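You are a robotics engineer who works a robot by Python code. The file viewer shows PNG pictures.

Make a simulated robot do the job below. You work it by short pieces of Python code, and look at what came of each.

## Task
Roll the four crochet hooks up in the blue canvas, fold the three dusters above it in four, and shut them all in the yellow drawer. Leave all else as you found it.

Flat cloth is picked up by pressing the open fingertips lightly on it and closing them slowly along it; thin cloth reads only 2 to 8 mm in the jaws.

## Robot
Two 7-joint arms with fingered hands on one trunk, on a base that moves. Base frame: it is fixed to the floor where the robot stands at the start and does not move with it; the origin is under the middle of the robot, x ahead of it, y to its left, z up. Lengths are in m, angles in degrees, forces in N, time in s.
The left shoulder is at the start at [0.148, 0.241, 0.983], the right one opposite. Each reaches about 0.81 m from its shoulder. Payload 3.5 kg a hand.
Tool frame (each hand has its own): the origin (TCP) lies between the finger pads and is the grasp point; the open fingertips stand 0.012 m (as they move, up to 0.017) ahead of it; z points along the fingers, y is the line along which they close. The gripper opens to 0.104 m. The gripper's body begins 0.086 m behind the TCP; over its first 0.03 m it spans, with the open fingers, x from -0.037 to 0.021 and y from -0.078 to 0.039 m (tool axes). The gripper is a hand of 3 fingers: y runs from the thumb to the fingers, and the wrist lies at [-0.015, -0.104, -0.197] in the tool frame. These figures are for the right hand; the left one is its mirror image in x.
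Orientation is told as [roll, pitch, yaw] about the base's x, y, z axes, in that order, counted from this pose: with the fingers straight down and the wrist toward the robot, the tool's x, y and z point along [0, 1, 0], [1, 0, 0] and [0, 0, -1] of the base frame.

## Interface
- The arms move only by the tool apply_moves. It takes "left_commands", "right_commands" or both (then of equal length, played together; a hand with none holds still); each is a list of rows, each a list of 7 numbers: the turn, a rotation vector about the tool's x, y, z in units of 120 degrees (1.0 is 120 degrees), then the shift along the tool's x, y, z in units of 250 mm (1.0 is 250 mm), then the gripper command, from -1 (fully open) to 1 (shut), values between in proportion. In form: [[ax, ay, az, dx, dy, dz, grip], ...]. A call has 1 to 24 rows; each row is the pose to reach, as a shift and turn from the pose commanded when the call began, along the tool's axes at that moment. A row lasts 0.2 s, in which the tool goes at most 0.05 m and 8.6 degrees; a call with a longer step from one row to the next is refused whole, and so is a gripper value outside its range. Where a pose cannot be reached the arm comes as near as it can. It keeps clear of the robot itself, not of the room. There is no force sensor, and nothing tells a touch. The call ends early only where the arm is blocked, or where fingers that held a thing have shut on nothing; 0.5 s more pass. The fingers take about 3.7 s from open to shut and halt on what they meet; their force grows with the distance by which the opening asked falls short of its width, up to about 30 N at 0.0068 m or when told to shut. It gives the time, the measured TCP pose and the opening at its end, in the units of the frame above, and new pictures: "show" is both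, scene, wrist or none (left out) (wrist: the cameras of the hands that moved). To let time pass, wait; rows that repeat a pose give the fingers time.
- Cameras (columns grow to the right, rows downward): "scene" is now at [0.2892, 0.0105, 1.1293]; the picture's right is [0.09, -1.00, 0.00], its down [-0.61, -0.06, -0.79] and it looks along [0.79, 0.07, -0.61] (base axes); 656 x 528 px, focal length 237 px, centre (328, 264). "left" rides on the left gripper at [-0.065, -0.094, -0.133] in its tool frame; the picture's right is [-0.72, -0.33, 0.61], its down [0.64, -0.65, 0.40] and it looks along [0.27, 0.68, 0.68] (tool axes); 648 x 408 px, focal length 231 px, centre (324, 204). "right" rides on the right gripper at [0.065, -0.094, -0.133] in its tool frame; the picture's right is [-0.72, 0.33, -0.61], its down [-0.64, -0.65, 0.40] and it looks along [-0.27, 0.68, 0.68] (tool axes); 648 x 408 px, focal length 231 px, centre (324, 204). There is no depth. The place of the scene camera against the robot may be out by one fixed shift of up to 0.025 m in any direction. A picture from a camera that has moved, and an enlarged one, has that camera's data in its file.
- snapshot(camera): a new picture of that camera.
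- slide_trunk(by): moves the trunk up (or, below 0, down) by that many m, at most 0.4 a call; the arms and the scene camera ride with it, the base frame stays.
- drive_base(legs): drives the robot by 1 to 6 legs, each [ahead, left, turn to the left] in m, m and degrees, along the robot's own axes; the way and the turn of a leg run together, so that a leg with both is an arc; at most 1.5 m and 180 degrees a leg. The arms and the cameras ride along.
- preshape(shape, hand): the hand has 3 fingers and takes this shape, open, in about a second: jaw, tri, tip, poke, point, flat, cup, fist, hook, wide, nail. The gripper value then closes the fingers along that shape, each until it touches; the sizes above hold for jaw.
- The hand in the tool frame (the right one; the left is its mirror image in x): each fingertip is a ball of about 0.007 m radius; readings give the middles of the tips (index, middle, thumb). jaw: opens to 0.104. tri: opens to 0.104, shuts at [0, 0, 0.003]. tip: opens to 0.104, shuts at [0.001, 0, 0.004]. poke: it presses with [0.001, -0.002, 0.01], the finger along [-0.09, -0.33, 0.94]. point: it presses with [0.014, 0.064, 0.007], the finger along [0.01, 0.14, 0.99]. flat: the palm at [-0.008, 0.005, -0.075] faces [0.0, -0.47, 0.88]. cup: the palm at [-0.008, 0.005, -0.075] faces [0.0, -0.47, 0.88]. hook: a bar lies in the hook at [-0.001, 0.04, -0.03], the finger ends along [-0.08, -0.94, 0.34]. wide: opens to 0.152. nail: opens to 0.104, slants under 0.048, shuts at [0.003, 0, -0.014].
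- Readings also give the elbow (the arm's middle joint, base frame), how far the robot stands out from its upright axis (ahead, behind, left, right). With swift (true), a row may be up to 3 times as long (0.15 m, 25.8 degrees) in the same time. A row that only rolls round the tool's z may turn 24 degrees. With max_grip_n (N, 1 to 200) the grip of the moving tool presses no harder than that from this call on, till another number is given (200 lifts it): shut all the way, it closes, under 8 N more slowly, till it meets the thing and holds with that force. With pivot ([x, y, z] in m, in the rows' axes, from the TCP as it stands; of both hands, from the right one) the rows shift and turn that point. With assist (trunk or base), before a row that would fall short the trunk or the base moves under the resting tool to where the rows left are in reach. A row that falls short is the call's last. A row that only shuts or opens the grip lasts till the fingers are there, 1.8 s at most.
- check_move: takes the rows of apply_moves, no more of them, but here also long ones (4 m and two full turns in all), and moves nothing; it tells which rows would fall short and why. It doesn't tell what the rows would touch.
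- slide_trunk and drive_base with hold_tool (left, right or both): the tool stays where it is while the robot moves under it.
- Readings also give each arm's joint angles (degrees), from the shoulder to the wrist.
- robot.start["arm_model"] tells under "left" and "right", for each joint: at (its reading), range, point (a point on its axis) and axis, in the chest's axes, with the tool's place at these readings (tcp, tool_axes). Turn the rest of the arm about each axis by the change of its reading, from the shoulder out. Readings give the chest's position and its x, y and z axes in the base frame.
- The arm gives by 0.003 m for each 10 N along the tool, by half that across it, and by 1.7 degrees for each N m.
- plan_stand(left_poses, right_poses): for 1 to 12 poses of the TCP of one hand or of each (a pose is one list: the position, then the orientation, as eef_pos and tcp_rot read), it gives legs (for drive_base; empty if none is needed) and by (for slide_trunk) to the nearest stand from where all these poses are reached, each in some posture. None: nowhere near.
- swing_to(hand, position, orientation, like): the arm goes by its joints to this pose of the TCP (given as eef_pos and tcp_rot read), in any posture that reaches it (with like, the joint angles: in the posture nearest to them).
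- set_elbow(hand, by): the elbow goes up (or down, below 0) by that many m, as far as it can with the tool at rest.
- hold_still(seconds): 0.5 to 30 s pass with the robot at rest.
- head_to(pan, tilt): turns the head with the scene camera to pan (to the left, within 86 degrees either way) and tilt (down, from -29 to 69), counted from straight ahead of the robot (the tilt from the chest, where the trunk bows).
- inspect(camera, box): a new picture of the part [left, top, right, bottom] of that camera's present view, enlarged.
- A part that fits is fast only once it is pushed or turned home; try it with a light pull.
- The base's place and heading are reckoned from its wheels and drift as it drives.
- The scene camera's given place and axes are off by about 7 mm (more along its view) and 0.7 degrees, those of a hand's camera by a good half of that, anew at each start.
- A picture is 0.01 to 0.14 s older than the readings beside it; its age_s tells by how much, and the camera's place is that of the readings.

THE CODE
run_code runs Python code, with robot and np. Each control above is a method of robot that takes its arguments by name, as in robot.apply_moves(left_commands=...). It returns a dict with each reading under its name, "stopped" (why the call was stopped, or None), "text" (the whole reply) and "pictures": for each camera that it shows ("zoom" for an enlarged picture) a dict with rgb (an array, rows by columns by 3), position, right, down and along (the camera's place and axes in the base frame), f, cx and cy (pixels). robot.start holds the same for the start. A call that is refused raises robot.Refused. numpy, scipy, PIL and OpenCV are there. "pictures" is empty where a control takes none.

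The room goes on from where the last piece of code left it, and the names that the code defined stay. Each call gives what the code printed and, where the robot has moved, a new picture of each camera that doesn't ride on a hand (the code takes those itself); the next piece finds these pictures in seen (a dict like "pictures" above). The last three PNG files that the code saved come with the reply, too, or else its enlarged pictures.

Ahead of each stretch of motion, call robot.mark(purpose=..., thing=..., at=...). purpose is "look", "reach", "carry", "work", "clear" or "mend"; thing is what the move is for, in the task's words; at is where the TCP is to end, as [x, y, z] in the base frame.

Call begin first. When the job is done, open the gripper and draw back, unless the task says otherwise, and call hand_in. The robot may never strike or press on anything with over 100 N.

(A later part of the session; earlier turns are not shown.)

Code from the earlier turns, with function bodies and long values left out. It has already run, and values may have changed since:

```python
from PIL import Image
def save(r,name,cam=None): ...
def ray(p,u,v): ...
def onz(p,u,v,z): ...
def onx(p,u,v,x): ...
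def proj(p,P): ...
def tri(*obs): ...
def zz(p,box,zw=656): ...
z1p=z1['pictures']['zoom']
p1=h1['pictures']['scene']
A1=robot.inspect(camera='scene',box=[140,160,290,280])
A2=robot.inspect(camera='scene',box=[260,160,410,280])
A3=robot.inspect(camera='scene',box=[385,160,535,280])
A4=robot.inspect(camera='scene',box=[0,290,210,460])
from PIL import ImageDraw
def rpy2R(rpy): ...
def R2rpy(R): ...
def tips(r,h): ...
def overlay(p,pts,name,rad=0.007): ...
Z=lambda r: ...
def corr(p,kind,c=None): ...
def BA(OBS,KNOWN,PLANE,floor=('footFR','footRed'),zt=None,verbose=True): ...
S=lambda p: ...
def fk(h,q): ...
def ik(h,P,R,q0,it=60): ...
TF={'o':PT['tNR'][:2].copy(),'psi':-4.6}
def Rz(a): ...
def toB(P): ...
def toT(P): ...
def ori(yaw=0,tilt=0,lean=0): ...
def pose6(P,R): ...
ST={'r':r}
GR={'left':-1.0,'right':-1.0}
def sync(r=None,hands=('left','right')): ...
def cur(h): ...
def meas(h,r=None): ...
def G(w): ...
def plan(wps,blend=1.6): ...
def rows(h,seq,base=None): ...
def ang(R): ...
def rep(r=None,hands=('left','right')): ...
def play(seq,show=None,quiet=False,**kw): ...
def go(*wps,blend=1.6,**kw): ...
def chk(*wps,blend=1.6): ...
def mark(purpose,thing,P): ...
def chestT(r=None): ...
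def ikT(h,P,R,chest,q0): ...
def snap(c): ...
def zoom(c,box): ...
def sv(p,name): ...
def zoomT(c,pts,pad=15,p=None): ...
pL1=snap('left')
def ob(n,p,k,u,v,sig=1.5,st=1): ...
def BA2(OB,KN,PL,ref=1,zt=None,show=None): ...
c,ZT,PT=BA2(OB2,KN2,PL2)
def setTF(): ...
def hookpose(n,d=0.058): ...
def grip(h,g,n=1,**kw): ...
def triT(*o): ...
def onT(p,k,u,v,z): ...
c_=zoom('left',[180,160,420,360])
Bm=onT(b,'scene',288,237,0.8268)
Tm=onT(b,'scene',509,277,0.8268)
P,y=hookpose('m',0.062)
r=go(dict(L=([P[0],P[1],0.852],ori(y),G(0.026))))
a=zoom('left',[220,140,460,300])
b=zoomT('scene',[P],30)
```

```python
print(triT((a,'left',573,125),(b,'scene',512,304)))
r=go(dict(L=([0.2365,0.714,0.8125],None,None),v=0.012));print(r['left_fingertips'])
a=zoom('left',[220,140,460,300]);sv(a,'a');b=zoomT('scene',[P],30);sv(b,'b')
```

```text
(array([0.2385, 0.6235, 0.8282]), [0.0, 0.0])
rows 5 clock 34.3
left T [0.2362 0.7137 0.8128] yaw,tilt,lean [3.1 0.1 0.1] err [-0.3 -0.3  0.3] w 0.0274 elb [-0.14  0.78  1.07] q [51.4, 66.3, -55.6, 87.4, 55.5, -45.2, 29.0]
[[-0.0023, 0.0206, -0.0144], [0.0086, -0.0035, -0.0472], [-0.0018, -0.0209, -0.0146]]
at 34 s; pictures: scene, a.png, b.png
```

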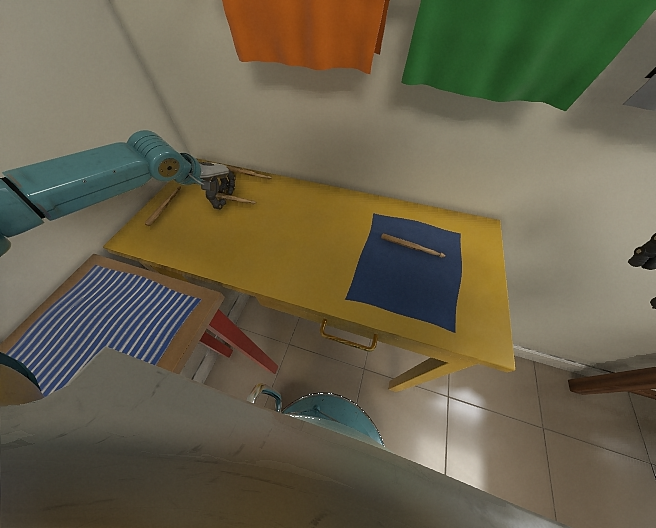

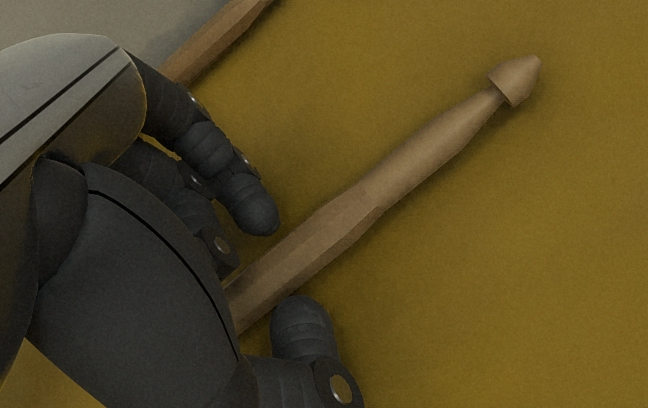

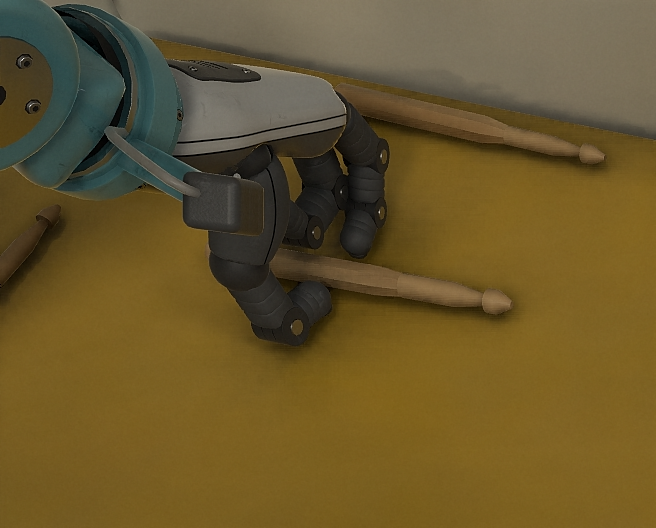

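```python
P,R=cur('left')
r=play({'left':[(P-[0,0,0.001],R,GR['left'])]})
r=grip('left',1.0,max_grip_n=5);print(r['left_fingertips'])
a=zoom('left',[220,140,460,300]);sv(a,'a')
mark('carry','crochet hook',[0.20,0.222,0.83])
r=go(dict(L=(P+[0,0,0.03],None,None),v=0.008));print(r['left_fingertips'])
b=zoom('left',[220,140,460,300]);sv(b,'b');c_=zoomT('scene',[P],30);sv(c_,'c')
```

```text
rows 1 clock 34.7
left T [0.2363 0.7136 0.8125] yaw,tilt,lean [3.1 0.  0.1] err [-0.2 -0.4  1. ] w 0.0274 elb [-0.14  0.78  1.07] q [51.3, 66.2, -55.6, 87.4, 55.4, -45.1, 29.1]
rows 1 clock 36.2
left T [0.2361 0.7135 0.8122] yaw,tilt,lean [3.1 0.  0.1] err [-0.4 -0.5  0.7] w 0.0106 elb [-0.14  0.78  1.07] q [51.3, 66.2, -55.6, 87.4, 55.4, -45.0, 29.1]
[[-0.003, 0.0116, -0.0152], [0.0089, -0.0043, -0.0502], [-0.0033, -0.0137, -0.016]]
rows 6 clock 37.7
left T [0.2367 0.7137 0.8422] yaw,tilt,lean [3.1 0.  0.1] err [ 0.2 -0.3 -0.3] w 0.0099 elb [-0.14  0.78  1.08] q [53.5, 68.0, -54.1, 90.2, 57.4, -49.0, 28.5]
[[-0.0026, 0.0111, -0.0147], [0.0086, -0.0026, -0.0573], [-0.002, -0.014, -0.015]]
at 38 s; pictures: scene, a.png, b.png, c.png
```

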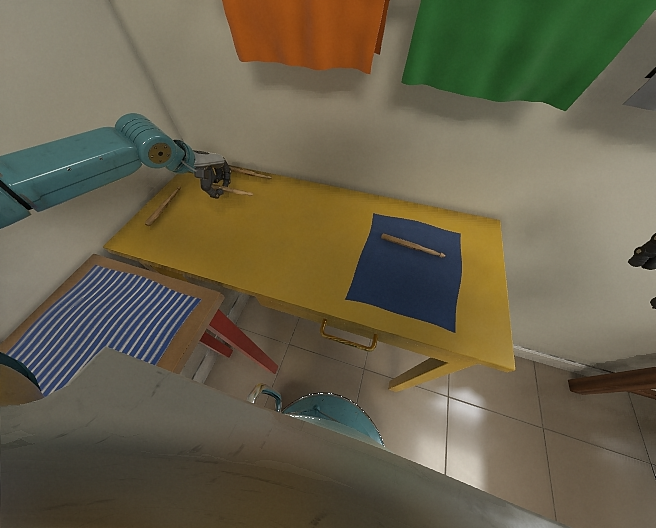

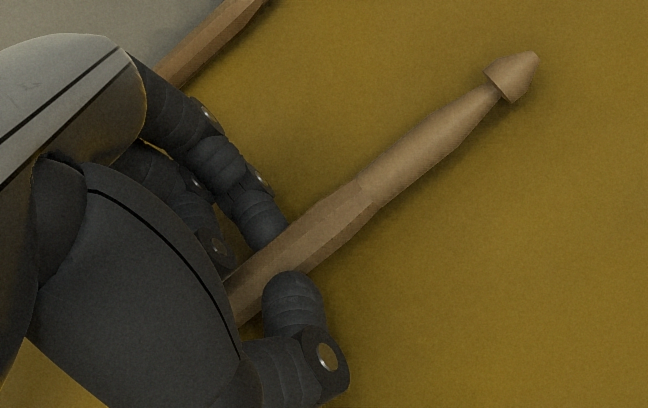

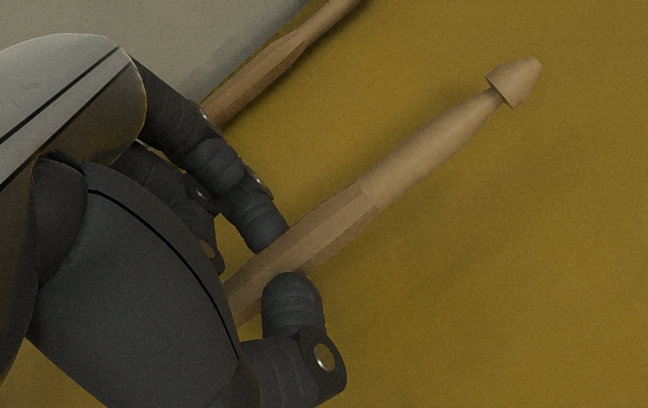

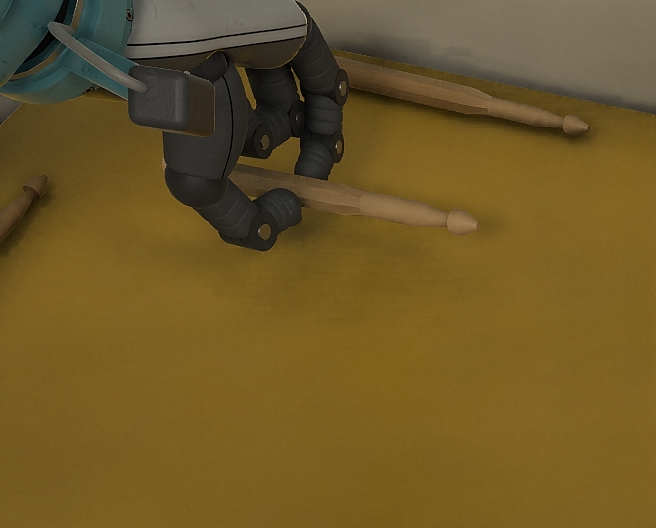

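```python
r=go(dict(L=([0.225,0.48,0.86],None,None)),dict(L=([0.2025,0.24,0.85],ori(-3.5),None)),dict(L=([0.2022,0.2205,0.8275],None,None),v=0.012));print(r['left_fingertips'],r['left_width'])
a,b,c_=look3()
```

```text
rows 16 clock 41.4
left T [0.2023 0.2203 0.8276] yaw,tilt,lean [-3.6 -0.  -0.2] err [ 0.1 -0.2  0.1] w 0.0099 elb [0.  0.5 1. ] q [63.0, 3.9, -73.0, 87.1, 18.1, -86.5, 69.2]
[[-0.0026, 0.0111, -0.0147], [0.0086, -0.0026, -0.0573], [-0.002, -0.014, -0.015]] 0.0099
Traceback (most recent call last):
  File "code29", line 2, in <module>
    a,b,c_=look3()
           ^^^^^
NameError: name 'look3' is not defined
at 41 s; pictures: scene
```

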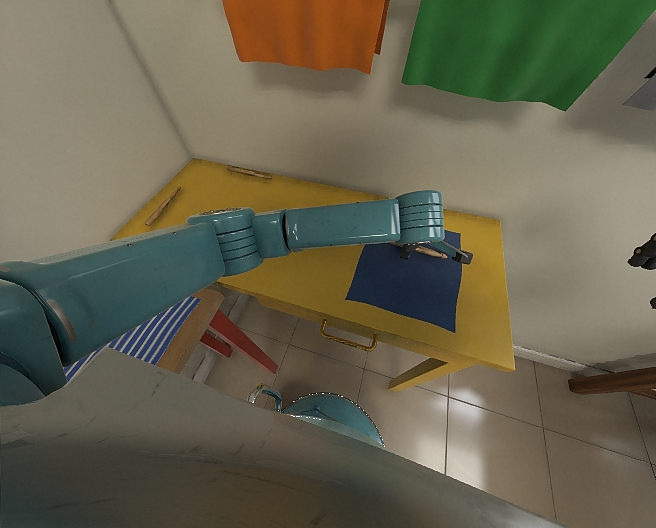

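```python
def look3():
    P=cur('left')[0]
    a=zoom('left',[220,120,480,320]);sv(a,'a');b=zoomT('scene',[P+[0,0.08,0],P+[0,-0.1,0]],15);sv(b,'b');c_=zoom('right',[0,0,240,151]);sv(c_,'c');return a,b,c_
a,b,c_=look3()
```

```text
at 41 s; pictures: a.png, b.png, c.png
```

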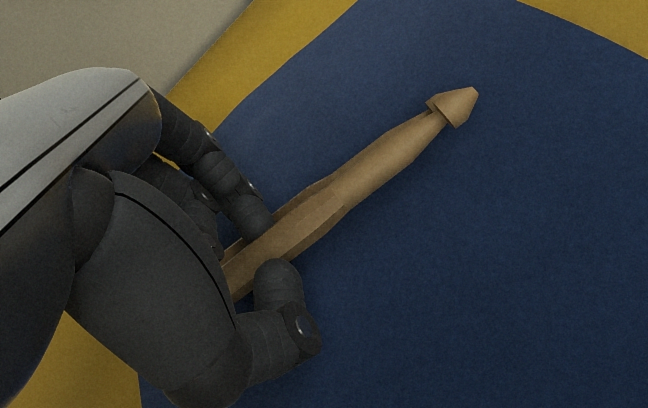

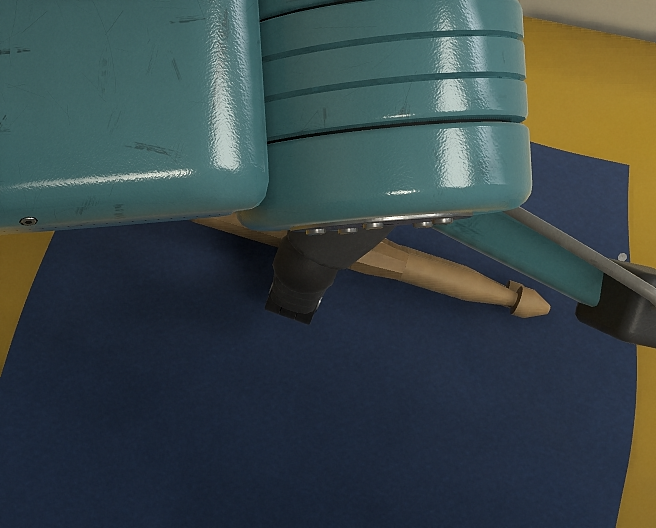

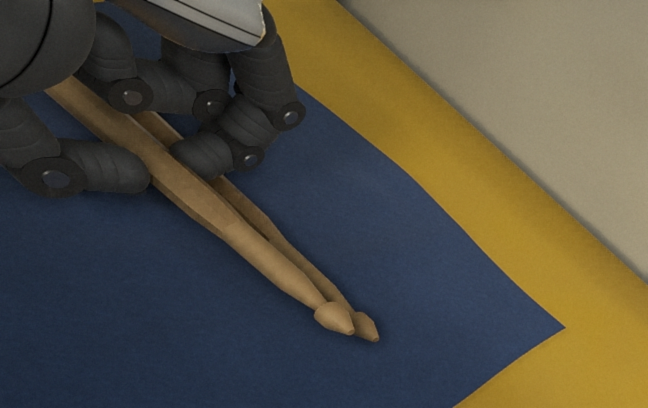

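```python
mark('clear','crochet hook',[0.202,0.22,0.83])
r=grip('left',G(0.027),quiet=True)
P,y=hookpose('l',0.060);y+=360;print(P,y)
W=[dict(L=([0.202,0.224,0.86],None,None),v=0.025),dict(L=([0.17,0.55,0.885],ori(45),None)),dict(L=([P[0],P[1],0.85],ori(y),None)),dict(L=([P[0],P[1],0.835],None,None),v=0.015)]
chk(*W)
```

```text
[0.1489 0.8562 0.833 ] 92.0732025064408
20 rows: every row is in reach
left fingertips at the last pose, as now bent (base frame): [[0.824, 0.643, 0.849], [0.811, 0.619, 0.883], [0.822, 0.601, 0.85]]
at 43 s; pictures: scene
```

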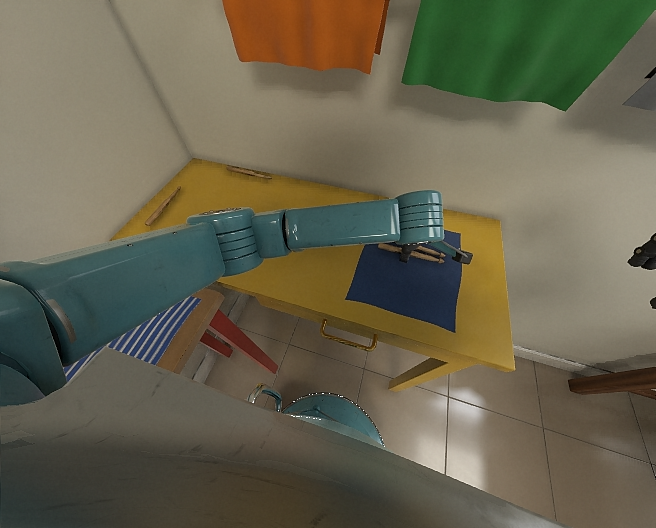

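```python
Pl=np.r_[P[:2],0.812]+ori(y)@[0.002,0.001,0]
mark('reach','crochet hook',Pl)
r=go(dict(L=([0.202,0.224,0.86],None,None),v=0.025),dict(L=([0.17,0.55,0.885],ori(45),None)),dict(L=([Pl[0],Pl[1],0.855],ori(y),None)),dict(L=(Pl,None,None),v=0.013));print(r['left_fingertips'])
CV=[[0.3,0.32,0.82],[0.04,0.1,0.82],[0.04,0.32,0.82],[0.3,0.1,0.82]]
a=zoom('left',[220,140,460,300]);sv(a,'a');b=zoomT('scene',CV,10);sv(b,'b')
```

```text
rows 22 clock 47.4
left T [0.1466 0.8577 0.8129] yaw,tilt,lean [92.2  0.   0. ] err [-0.2  0.5  0.9] w 0.0266 elb [-0.14  0.77  1.04] q [40.9, 61.7, -36.6, 81.5, 30.4, -92.8, 101.6]
[[-0.0024, 0.0211, -0.0139], [0.0092, -0.0032, -0.0468], [-0.0013, -0.0217, -0.0153]]
at 47 s; pictures: scene, a.png, b.png
```

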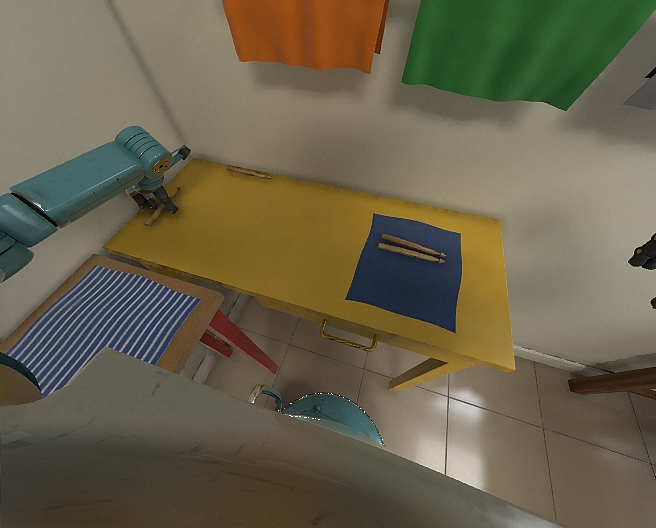

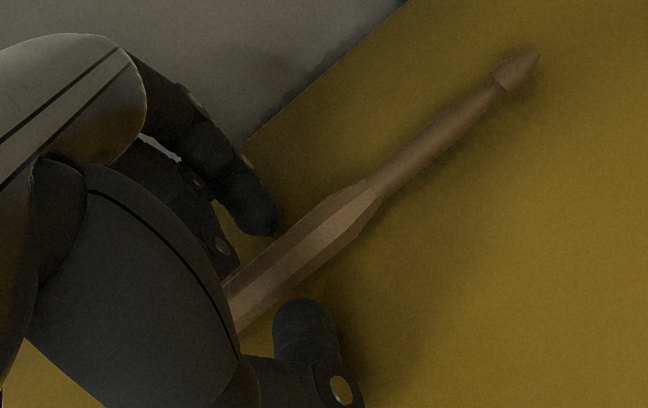

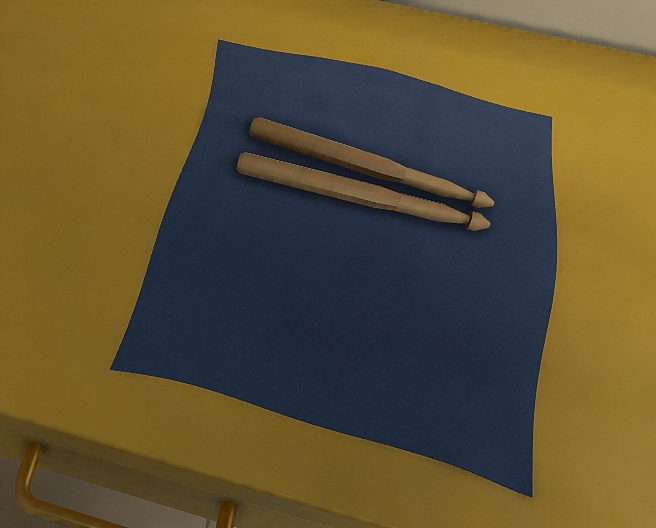

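```python
B2_=onT(b,'scene',240,162,0.829);T2_=onT(b,'scene',490,223,0.829);print(B2_,T2_,np.degrees(np.arctan2(*(B2_-T2_)[1::-1]))-90)
r=grip('left',1.0,max_grip_n=5);print(r['left_fingertips'])
assert r['left_width']>0.007
P=cur('left')[0]
u3=np.interp(0.2205,[T2_[1],B2_[1]],[T2_[0],B2_[0]])-0.0155+0.003;print(u3)
mark('carry','crochet hook',[u3,0.2205,0.8275])
r=go(dict(L=(P+[0,0,0.028],None,None),v=0.008),dict(L=([0.16,0.56,0.87],ori(45),None)),dict(L=([u3,0.24,0.85],ori(-1),None)),dict(L=([u3,0.2205,0.8275],None,None),v=0.014));print(r['left_fingertips'],r['left_width'])
a,b,c_=look3()
```

```text
[0.1931 0.2816 0.829 ] [0.1919 0.1329 0.829 ] -0.45706312621891243
rows 1 clock 48.9
left T [0.1466 0.857  0.8127] yaw,tilt,lean [92.1  0.   0. ] err [-0.2 -0.2  0.7] w 0.0099 elb [-0.14  0.77  1.04] q [40.9, 61.8, -36.6, 81.6, 30.5, -92.8, 101.7]
[[-0.0038, 0.011, -0.0134], [0.0085, -0.0048, -0.0508], [-0.0029, -0.0142, -0.0151]]
0.18012746492577647
rows 22 clock 53.6
left T [0.1805 0.2201 0.8275] yaw,tilt,lean [-1.   0.2  0.1] err [ 0.4 -0.4  0. ] w 0.0091 elb [-0.    0.5   0.99] q [61.3, 3.7, -73.7, 91.2, 15.9, -91.7, 73.0]
[[-0.0038, 0.011, -0.0134], [0.0087, -0.0039, -0.0572], [-0.0029, -0.0142, -0.0151]] 0.0091
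at 54 s; pictures: scene, a.png, b.png, c.png
```

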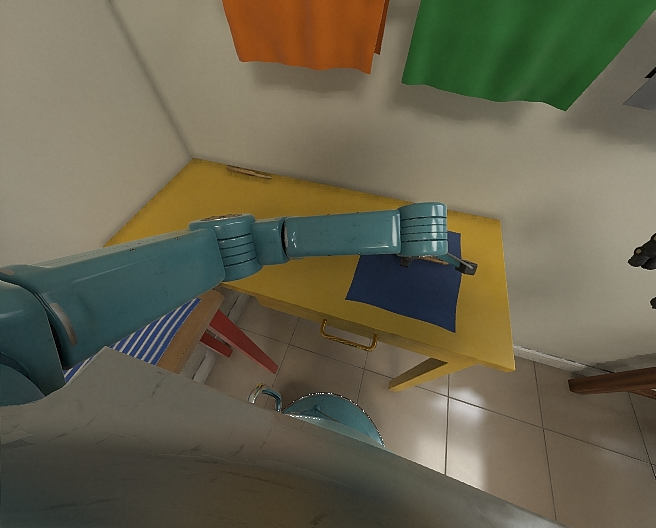

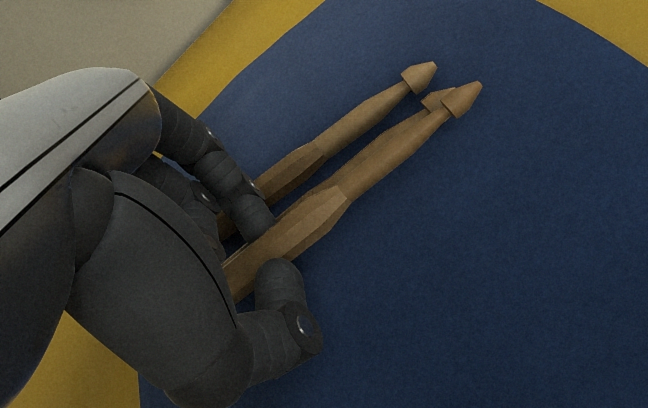

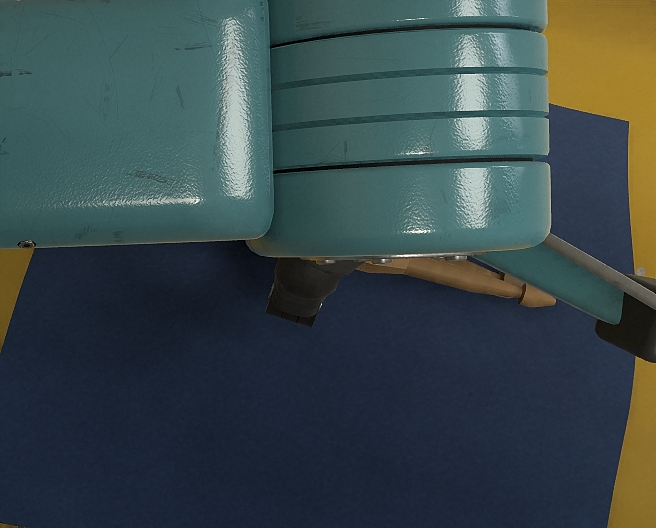

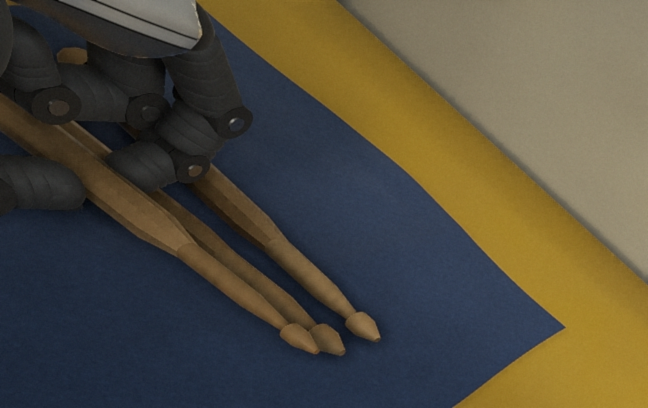

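```python
mark('clear','crochet hook',[0.18,0.22,0.83])
r=grip('left',G(0.026),quiet=True)
D0=np.array([-0.0027,-0.0036,0.0017])
def st0(p):
    q=corr(p,'scene');Ri=Rz(-np.degrees(D0[2]));q['position']=Ri@(q['position']-np.r_[D0[:2],0])
    for k in('right','down','along'):q[k]=Ri@q[k]
    return q
def rayT(q,u,v):
    o,d=ray(q,u,v);return toT(o),Rz(TF['psi']).T@d
def onU(q,u,v,U,ax=0):
    o,d=rayT(q,u,v);return o+d*(U-o[ax])/d[ax]
for q,f,w in((st0(Z(A1)),(80,140),(182,92)),(st0(Z(A3)),(580,118),(472,72))):
    F=onU(q,*f,0.268);print('front',F,'plate',onU(q,*w,F[1],1))
for nm,q,px in(('orange top',Z(A1),[(138,119),(557,114),(590,119),(590,152)]),('green',Z(A2),[(106,113),(532,106),(580,112),(580,145)]),('grey',Z(A3),[(78,104),(516,101)])):
    print(nm,[onU(st0(q),*x,0.285).round(4) for x in px])
print([onU(st0(p1),*x,0.385).round(3) for x in((45,10),(108,322))])
sv(zoom('scene',[90,20,290,180]),'a')
```

```text
front [0.268  0.6135 1.2382] plate [0.3654 0.6135 1.2769]
front [ 0.268  -0.2383  1.2392] plate [ 0.3636 -0.2383  1.277 ]
orange top [array([0.285 , 0.5904, 1.251 ]), array([0.285 , 0.35  , 1.2507]), array([0.285 , 0.3315, 1.2478]), array([0.285 , 0.3325, 1.2299])]
green [array([0.285 , 0.3083, 1.2507]), array([0.285 , 0.0714, 1.2514]), array([0.285 , 0.0449, 1.2479]), array([0.285 , 0.0441, 1.2304])]
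grey [array([0.285 , 0.0207, 1.2518]), array([ 0.285 , -0.2152,  1.2503])]
[array([0.385, 0.927, 1.701]), array([0.385, 0.933, 0.84 ])]
at 55 s; pictures: scene, a.png
```

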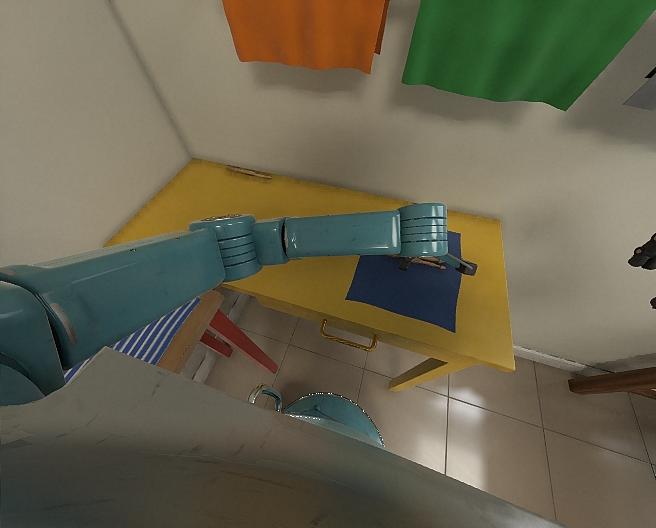

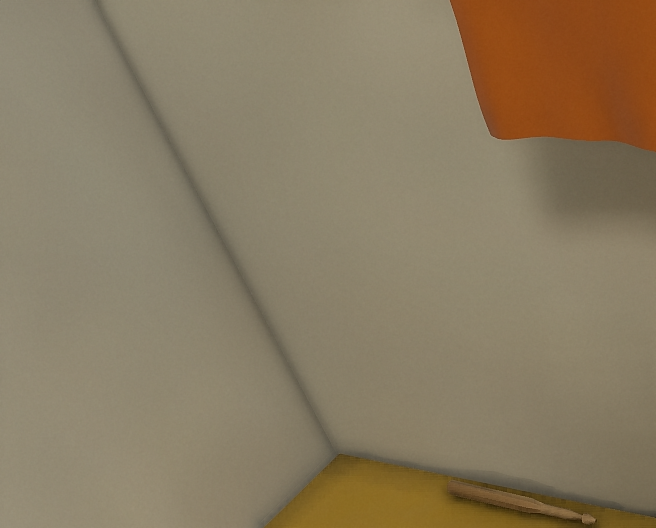

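```python
c_=zoom('right',[0,0,160,101]);sv(c_,'c');rep(hands=['left']);print(ST['r']['left_fingertips'])
pR=snap('right');sv(pR,'a')
```

```text
left T [0.1805 0.2204 0.8277] yaw,tilt,lean [-1.   0.1  0.1] err [ 0.4 -0.1  0.2] w 0.0255 elb [-0.    0.5   0.99] q [61.3, 3.7, -73.7, 91.3, 15.9, -91.7, 73.1]
[[-0.0022, 0.0206, -0.0126], [0.0083, -0.0041, -0.0491], [-0.0022, -0.0206, -0.0156]]
at 55 s; pictures: c.png, a.png
```

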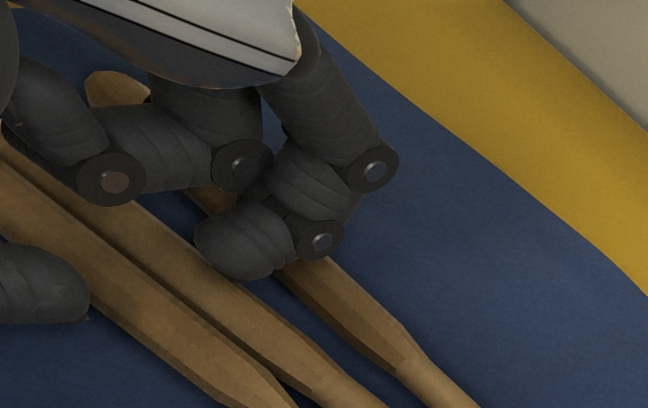

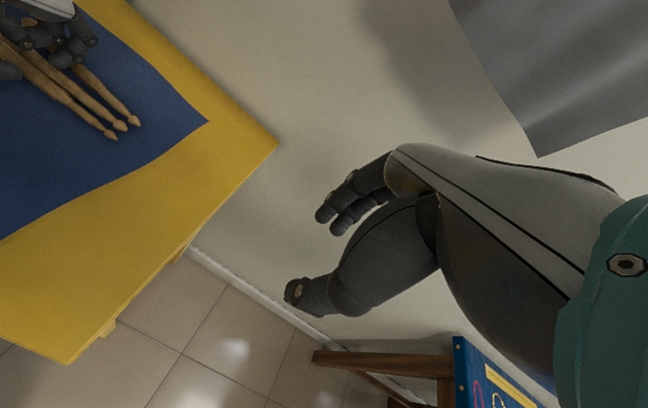

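```python
Pm,Rm=meas('left');q=corr(c_,'right')
for nm,px,x in(('PIP',(374,170),-0.013),('DIP',(321,241),-0.011),('tip',(228,243),-0.002),('knuckle edge',(318,25),-0.005)):
    o,d=rayT(q,*px);o=Rm.T@(o-Pm);d=Rm.T@d;print(nm,(o+d*(x-o[0])/d[0]).round(4))
# wall corner: vertical line seen from both stands
zc_=zoom('scene',[90,20,290,180]);qs=corr(zc_,'scene')
L=[]
for q,px in((qs,(100,8)),(qs,(215,220)),(qs,(320,425)),(st0(p1),(45,10)),(st0(p1),(75,165)),(st0(p1),(106,315)),(st0(Z(A4)),(322,20)),(st0(Z(A4)),(340,110)),(st0(z1p),(262,20)),(st0(z1p),(297,100))):
    o,d=rayT(q,*px);print([round(float((o+d*(U-o[0])/d[0])[1]),4) for U in(0.37,0.385)])
print(triT((pL1,'left',236,290),(zc_,'scene',337,454)))
```

```text
PIP [-0.013   0.0476 -0.0434]
DIP [-0.011   0.0341 -0.0222]
tip [-0.002   0.019  -0.0167]
knuckle edge [-0.005   0.0442 -0.0756]
[0.9154, 0.9329]
[0.9133, 0.9307]
[0.9179, 0.9355]
[0.9109, 0.9267]
[0.9173, 0.9333]
[0.9187, 0.9347]
[0.9136, 0.9295]
[0.9144, 0.9303]
[0.9173, 0.9327]
[0.9176, 0.9329]
(array([-0.1359,  0.3307,  1.2574]), [0.0072, 0.0072])
at 55 s; pictures: 116_zoom.png
```

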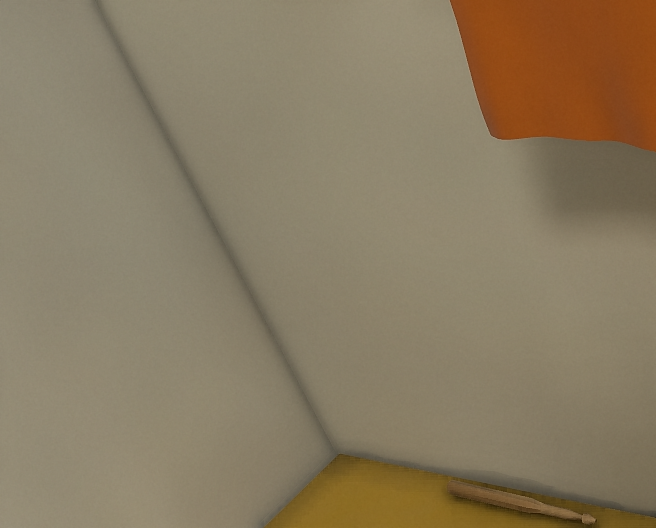

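```python
P,y=hookpose('f',0.064);print(P,y)
Pf=np.array([P[0]+0.0135-0.0552,P[1]+0.001,0.835])
mark('reach','crochet hook',Pf)
r=go(dict(L=([0.181,0.224,0.865],None,G(0.034)),v=0.025),dict(L=([0.25,0.50,0.885],ori(y),G(0.07))),dict(L=([Pf[0]-0.003,Pf[1],0.862],None,-1.0)));print(r['left_fingertips'])
a=zoom('left',[180,120,460,296]);sv(a,'a');b=zoomT('scene',CV,10);sv(b,'b');c_=zoomT('scene',[P],30);sv(c_,'c')
```

```text
[0.346  0.7099 0.833 ] -0.7389327337344014
rows 16 clock 58.6
left T [0.3014 0.711  0.8623] yaw,tilt,lean [-1.   0.1  0.1] err [0.2 0.  0.3] w 0.0992 elb [-0.08  0.75  1.07] q [62.7, 55.4, -51.6, 71.5, 62.8, -53.8, 10.5]
[[-0.0007, 0.0576, 0.0017], [0.0086, -0.0037, -0.0486], [-0.0006, -0.0584, 0.0019]]
at 59 s; pictures: scene, a.png, b.png, c.png
```

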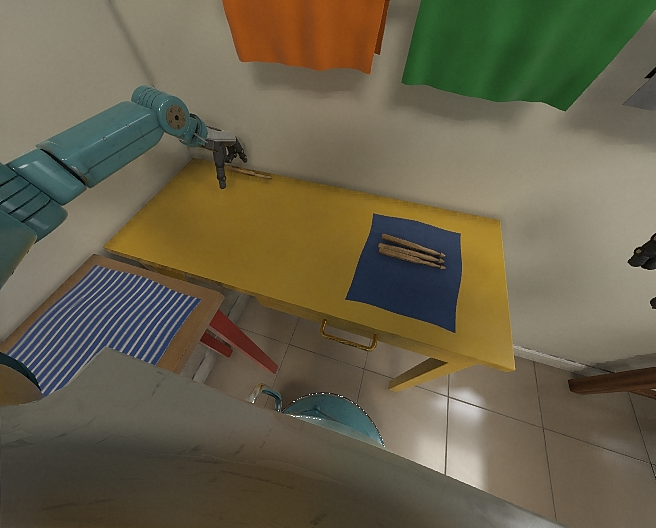

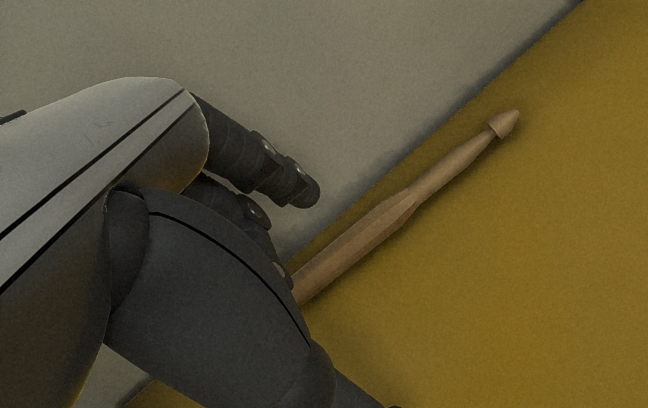

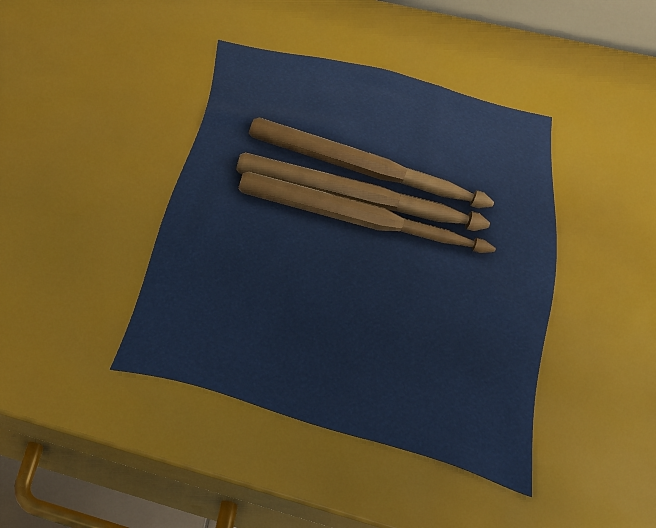

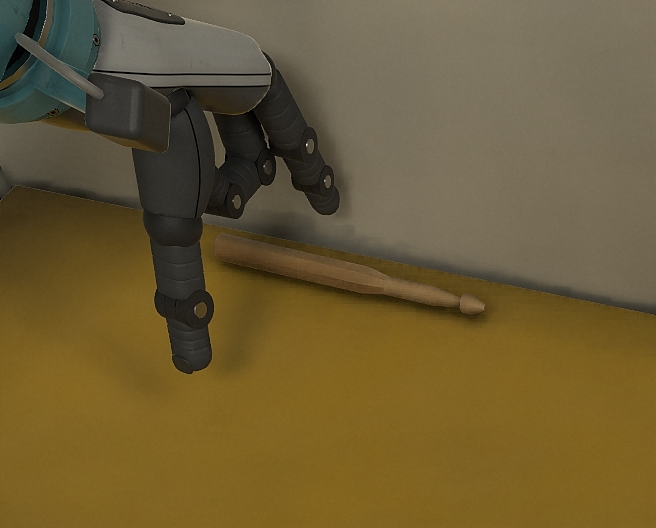

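```python
mark('work','crochet hook',[0.28,0.715,0.833])
r=go(dict(L=([0.3022,0.715,0.8325],None,None),v=0.012),dict(n=0.6),dict(L=([0.277,0.715,0.8322],None,G(0.056)),v=0.01),dict(L=([0.300,0.715,0.838],None,G(0.028))),blend=1.0);print(r['left_fingertips'])
a=zoom('left',[220,140,460,300]);sv(a,'a');c_=zoomT('scene',[[0.31,0.71,0.83]],30);sv(c_,'c')
```

```text
rows 18 clock 62.6
left T [0.2997 0.7156 0.8384] yaw,tilt,lean [-0.9  0.1  0.1] err [-0.3  0.6  0.4] w 0.0315 elb [-0.08  0.74  1.06] q [60.2, 54.4, -51.1, 69.1, 62.5, -50.9, 9.0]
[[-0.0027, 0.0225, -0.0142], [0.0095, -0.0041, -0.0472], [-0.0012, -0.0237, -0.0152]]
at 63 s; pictures: scene, a.png, c.png
```

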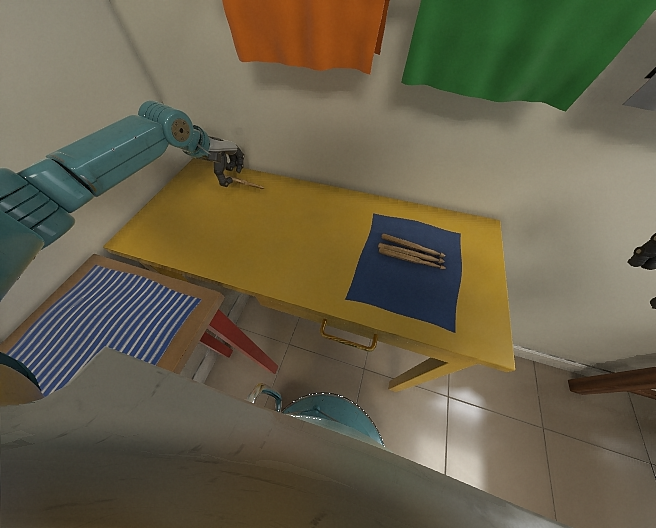

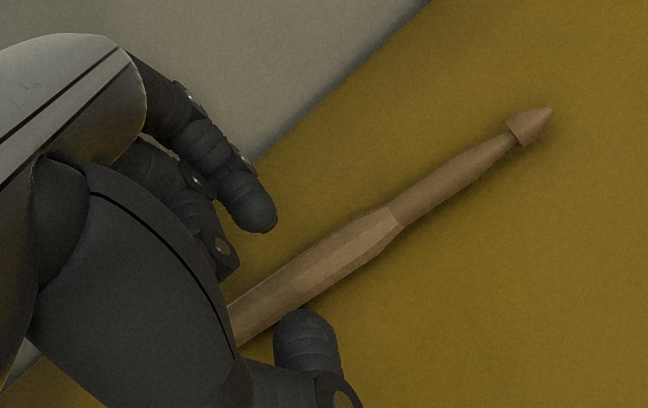

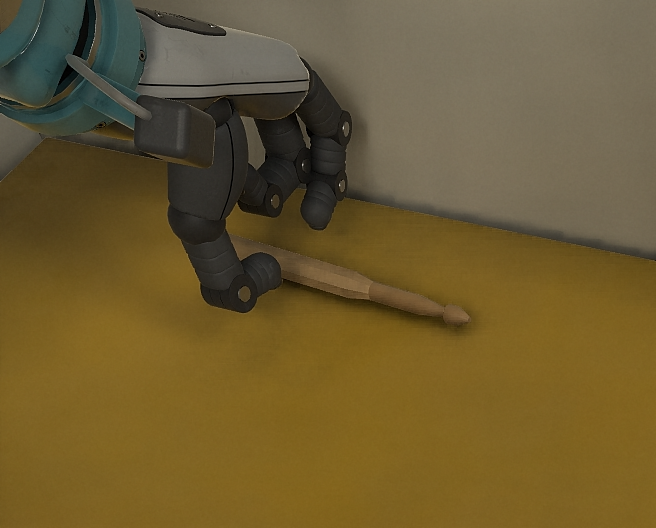

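```python
T_,e=triT((a,'left',552,110),(c_,'scene',470,320));S_,e2=triT((a,'left',395,216),(c_,'scene',370,291));M_=onT(a,'left',240,327,0.8275);print(T_,S_,M_)
e_=(M_-T_)[:2];e_/=np.linalg.norm(e_);y=float(np.degrees(np.arctan2(e_[1],e_[0]))-90);Pg=np.r_[T_[:2]+0.092*e_,0.812]+ori(y)@[0.002,0.001,0];print(Pg,y)
assert abs(y)<15 and Pg[0]<0.318
mark('reach','crochet hook',Pg)
r=go(dict(L=(Pg+[0,0,0.018],ori(y),None),v=0.015),dict(L=(Pg,None,None),v=0.012))
r=grip('left',1.0,max_grip_n=5);print(r['left_fingertips'])
assert r['left_width']>0.007
mark('carry','crochet hook',[0.207,0.2205,0.8275])
r=go(dict(L=(Pg+[0,0,0.028],None,None),v=0.008),dict(L=([0.25,0.48,0.865],ori(-3.5),None)),dict(L=([0.2065,0.24,0.85],ori(-3.5),None)),dict(L=([0.2065,0.2225,0.8275],None,None),v=0.014));print(r['left_fingertips'],r['left_width'])
a,b,c_=look3()
```

```text
[0.2984 0.6291 0.827 ] [0.302  0.6823 0.829 ] [0.3085 0.7486 0.8275]
[0.3073 0.7227 0.812 ] -4.794830239766554
rows 4 clock 63.7
left T [0.3077 0.7226 0.8127] yaw,tilt,lean [-5.   0.2  0.1] err [ 0.4 -0.   0.7] w 0.0277 elb [-0.07  0.73  1.05] q [60.0, 50.6, -50.5, 59.6, 68.2, -47.5, -3.8]
rows 1 clock 65.4
left T [0.3073 0.7226 0.813 ] yaw,tilt,lean [-4.9  0.2  0.1] err [-0. -0.  1.] w 0.0087 elb [-0.07  0.73  1.05] q [60.0, 50.7, -50.5, 59.8, 68.1, -47.5, -3.7]
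[[-0.0043, 0.0098, -0.0138], [0.0083, -0.0031, -0.0517], [-0.0029, -0.0141, -0.015]]
rows 19 clock 69.7
left T [0.2067 0.2228 0.8271] yaw,tilt,lean [-3.7 -0.3 -0.1] err [ 0.2  0.3 -0.4] w 0.008 elb [0.   0.5  0.99] q [62.0, 3.8, -71.5, 86.6, 16.7, -86.2, 67.5]
[[-0.0037, 0.0097, -0.013], [0.0092, -0.0026, -0.057], [-0.0029, -0.0141, -0.015]] 0.008
at 70 s; pictures: scene, a.png, b.png, c.png
```

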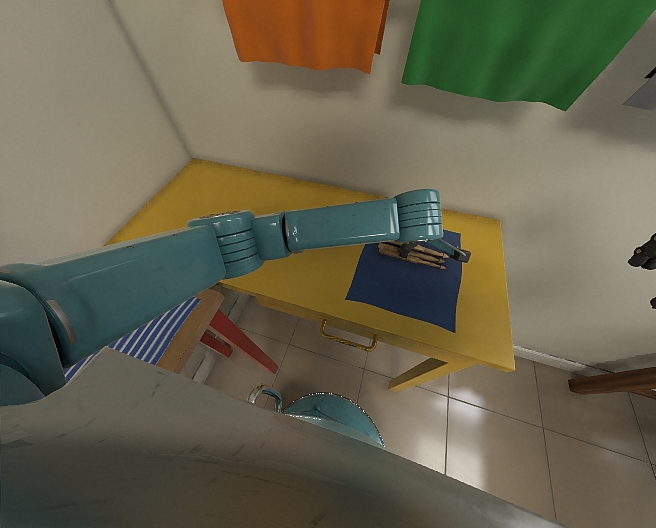

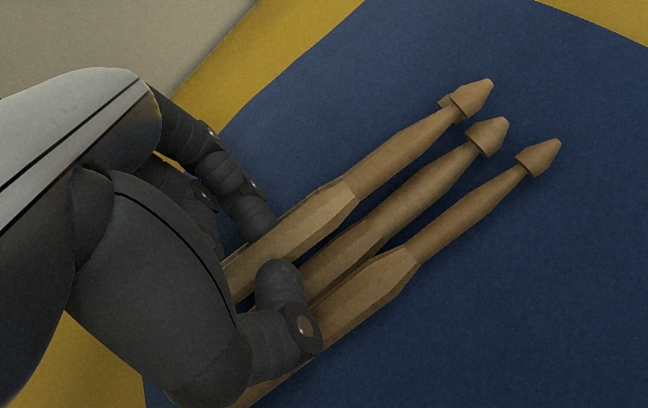

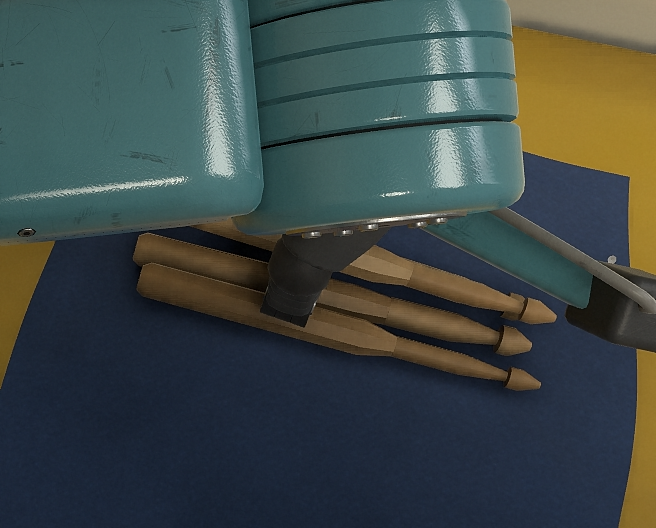

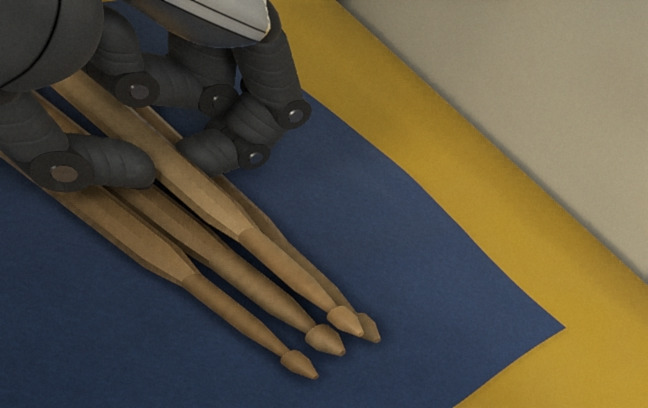

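```python
mark('clear','crochet hook',[0.25,0.30,0.88])
r=grip('left',G(0.026),quiet=True)
r=go(dict(L=([0.208,0.226,0.86],None,None),v=0.025),dict(L=([0.262,0.30,0.885],ori(-8),None)))
r=robot.preshape(shape='jaw',hand='left');ST['r']=r;GR['left']=-1.0
a=snap('left');sv(a,'a');b=zoomT('scene',CV,10);sv(b,'b');c_=zoom('right',[0,0,280,176]);sv(c_,'c')
```

```text
rows 6 clock 72.9
left T [0.2627 0.3005 0.8851] yaw,tilt,lean [-7.7  0.   0.2] err [0.7 0.5 0.1] w 0.0274 elb [0.02 0.56 1.02] q [68.4, 14.6, -63.7, 89.1, 28.8, -83.1, 53.5]
at 75 s; pictures: scene, a.png, b.png, c.png
```

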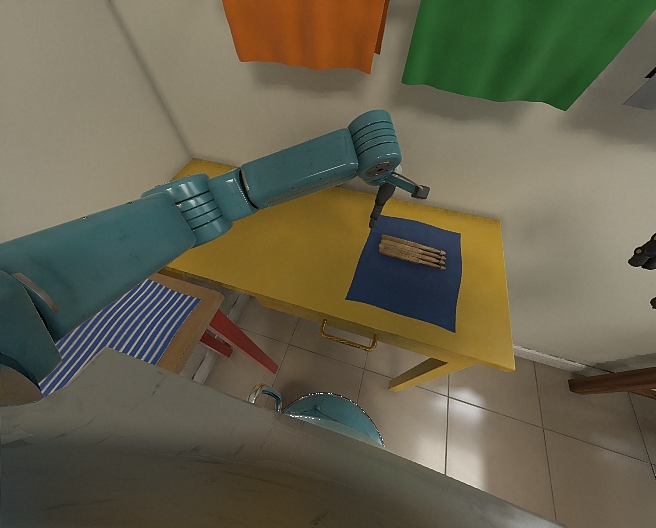

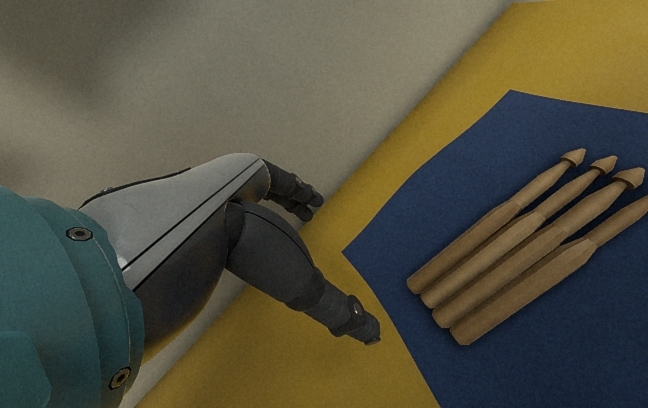

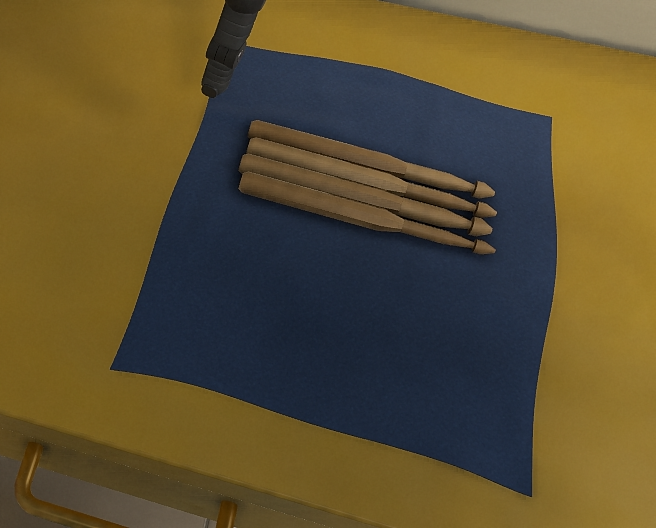

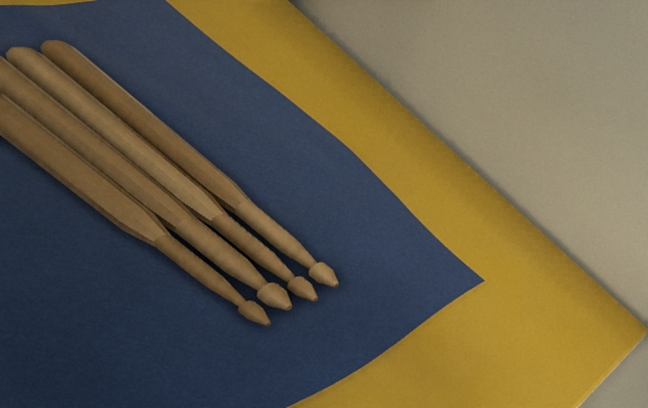

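```python
import cv2
def ortho(p,k,ur=(-0.03,0.38),vr=(0.0,0.45),z=0.822,res=0.0006,grid=0.02,name=None,gain=1.3):
    q=corr(p,k);us=np.arange(ur[1],ur[0],-res);vs=np.arange(vr[1],vr[0],-res)
    U,V=np.meshgrid(us,vs,indexing='ij');X=np.stack([U,V,np.full_like(U,z)],-1)@Rz(TF['psi']).T+np.r_[TF['o'],0]-q['position']
    d=X@q['along'];d=np.where(d>0.01,d,np.nan);mx=q['cx']+q['f']*(X@q['right'])/d-0.5;my=q['cy']+q['f']*(X@q['down'])/d-0.5
    im=cv2.remap(np.ascontiguousarray(p['rgb']),np.nan_to_num(mx,nan=-9).astype('f4'),np.nan_to_num(my,nan=-9).astype('f4'),cv2.INTER_CUBIC)
    im=np.clip(im*gain,0,255).astype('u1');I=Image.fromarray(im);D=ImageDraw.Draw(I,'RGBA')
    if grid:
        for u in np.arange(np.ceil(ur[0]/grid)*grid,ur[1],grid):
            yy=(ur[1]-u)/res;D.line([0,yy,I.width,yy],fill=(255,255,255,45));D.text((2,yy-10),'%.2f'%u,fill=(255,255,255))
        for v in np.arange(np.ceil(vr[0]/grid)*grid,vr[1],grid):
            xx=(vr[1]-v)/res;D.line([xx,0,xx,I.height],fill=(255,255,255,45));D.text((xx+1,2),('%.2f'%v).replace('0.','.'),fill=(255,255,255))
    if name:I.save(name+'.png')
    return im
ortho(b,'scene',vr=(0.04,0.38),ur=(0,0.34),res=0.0005,name='a');ortho(a,'left',ur=(0.15,0.34),vr=(0.06,0.36),res=0.0004,name='b')
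sv(zoom('left',[340,80,540,260]),'c')
```

```text
at 77 s; pictures: a.png, b.png, c.png
```

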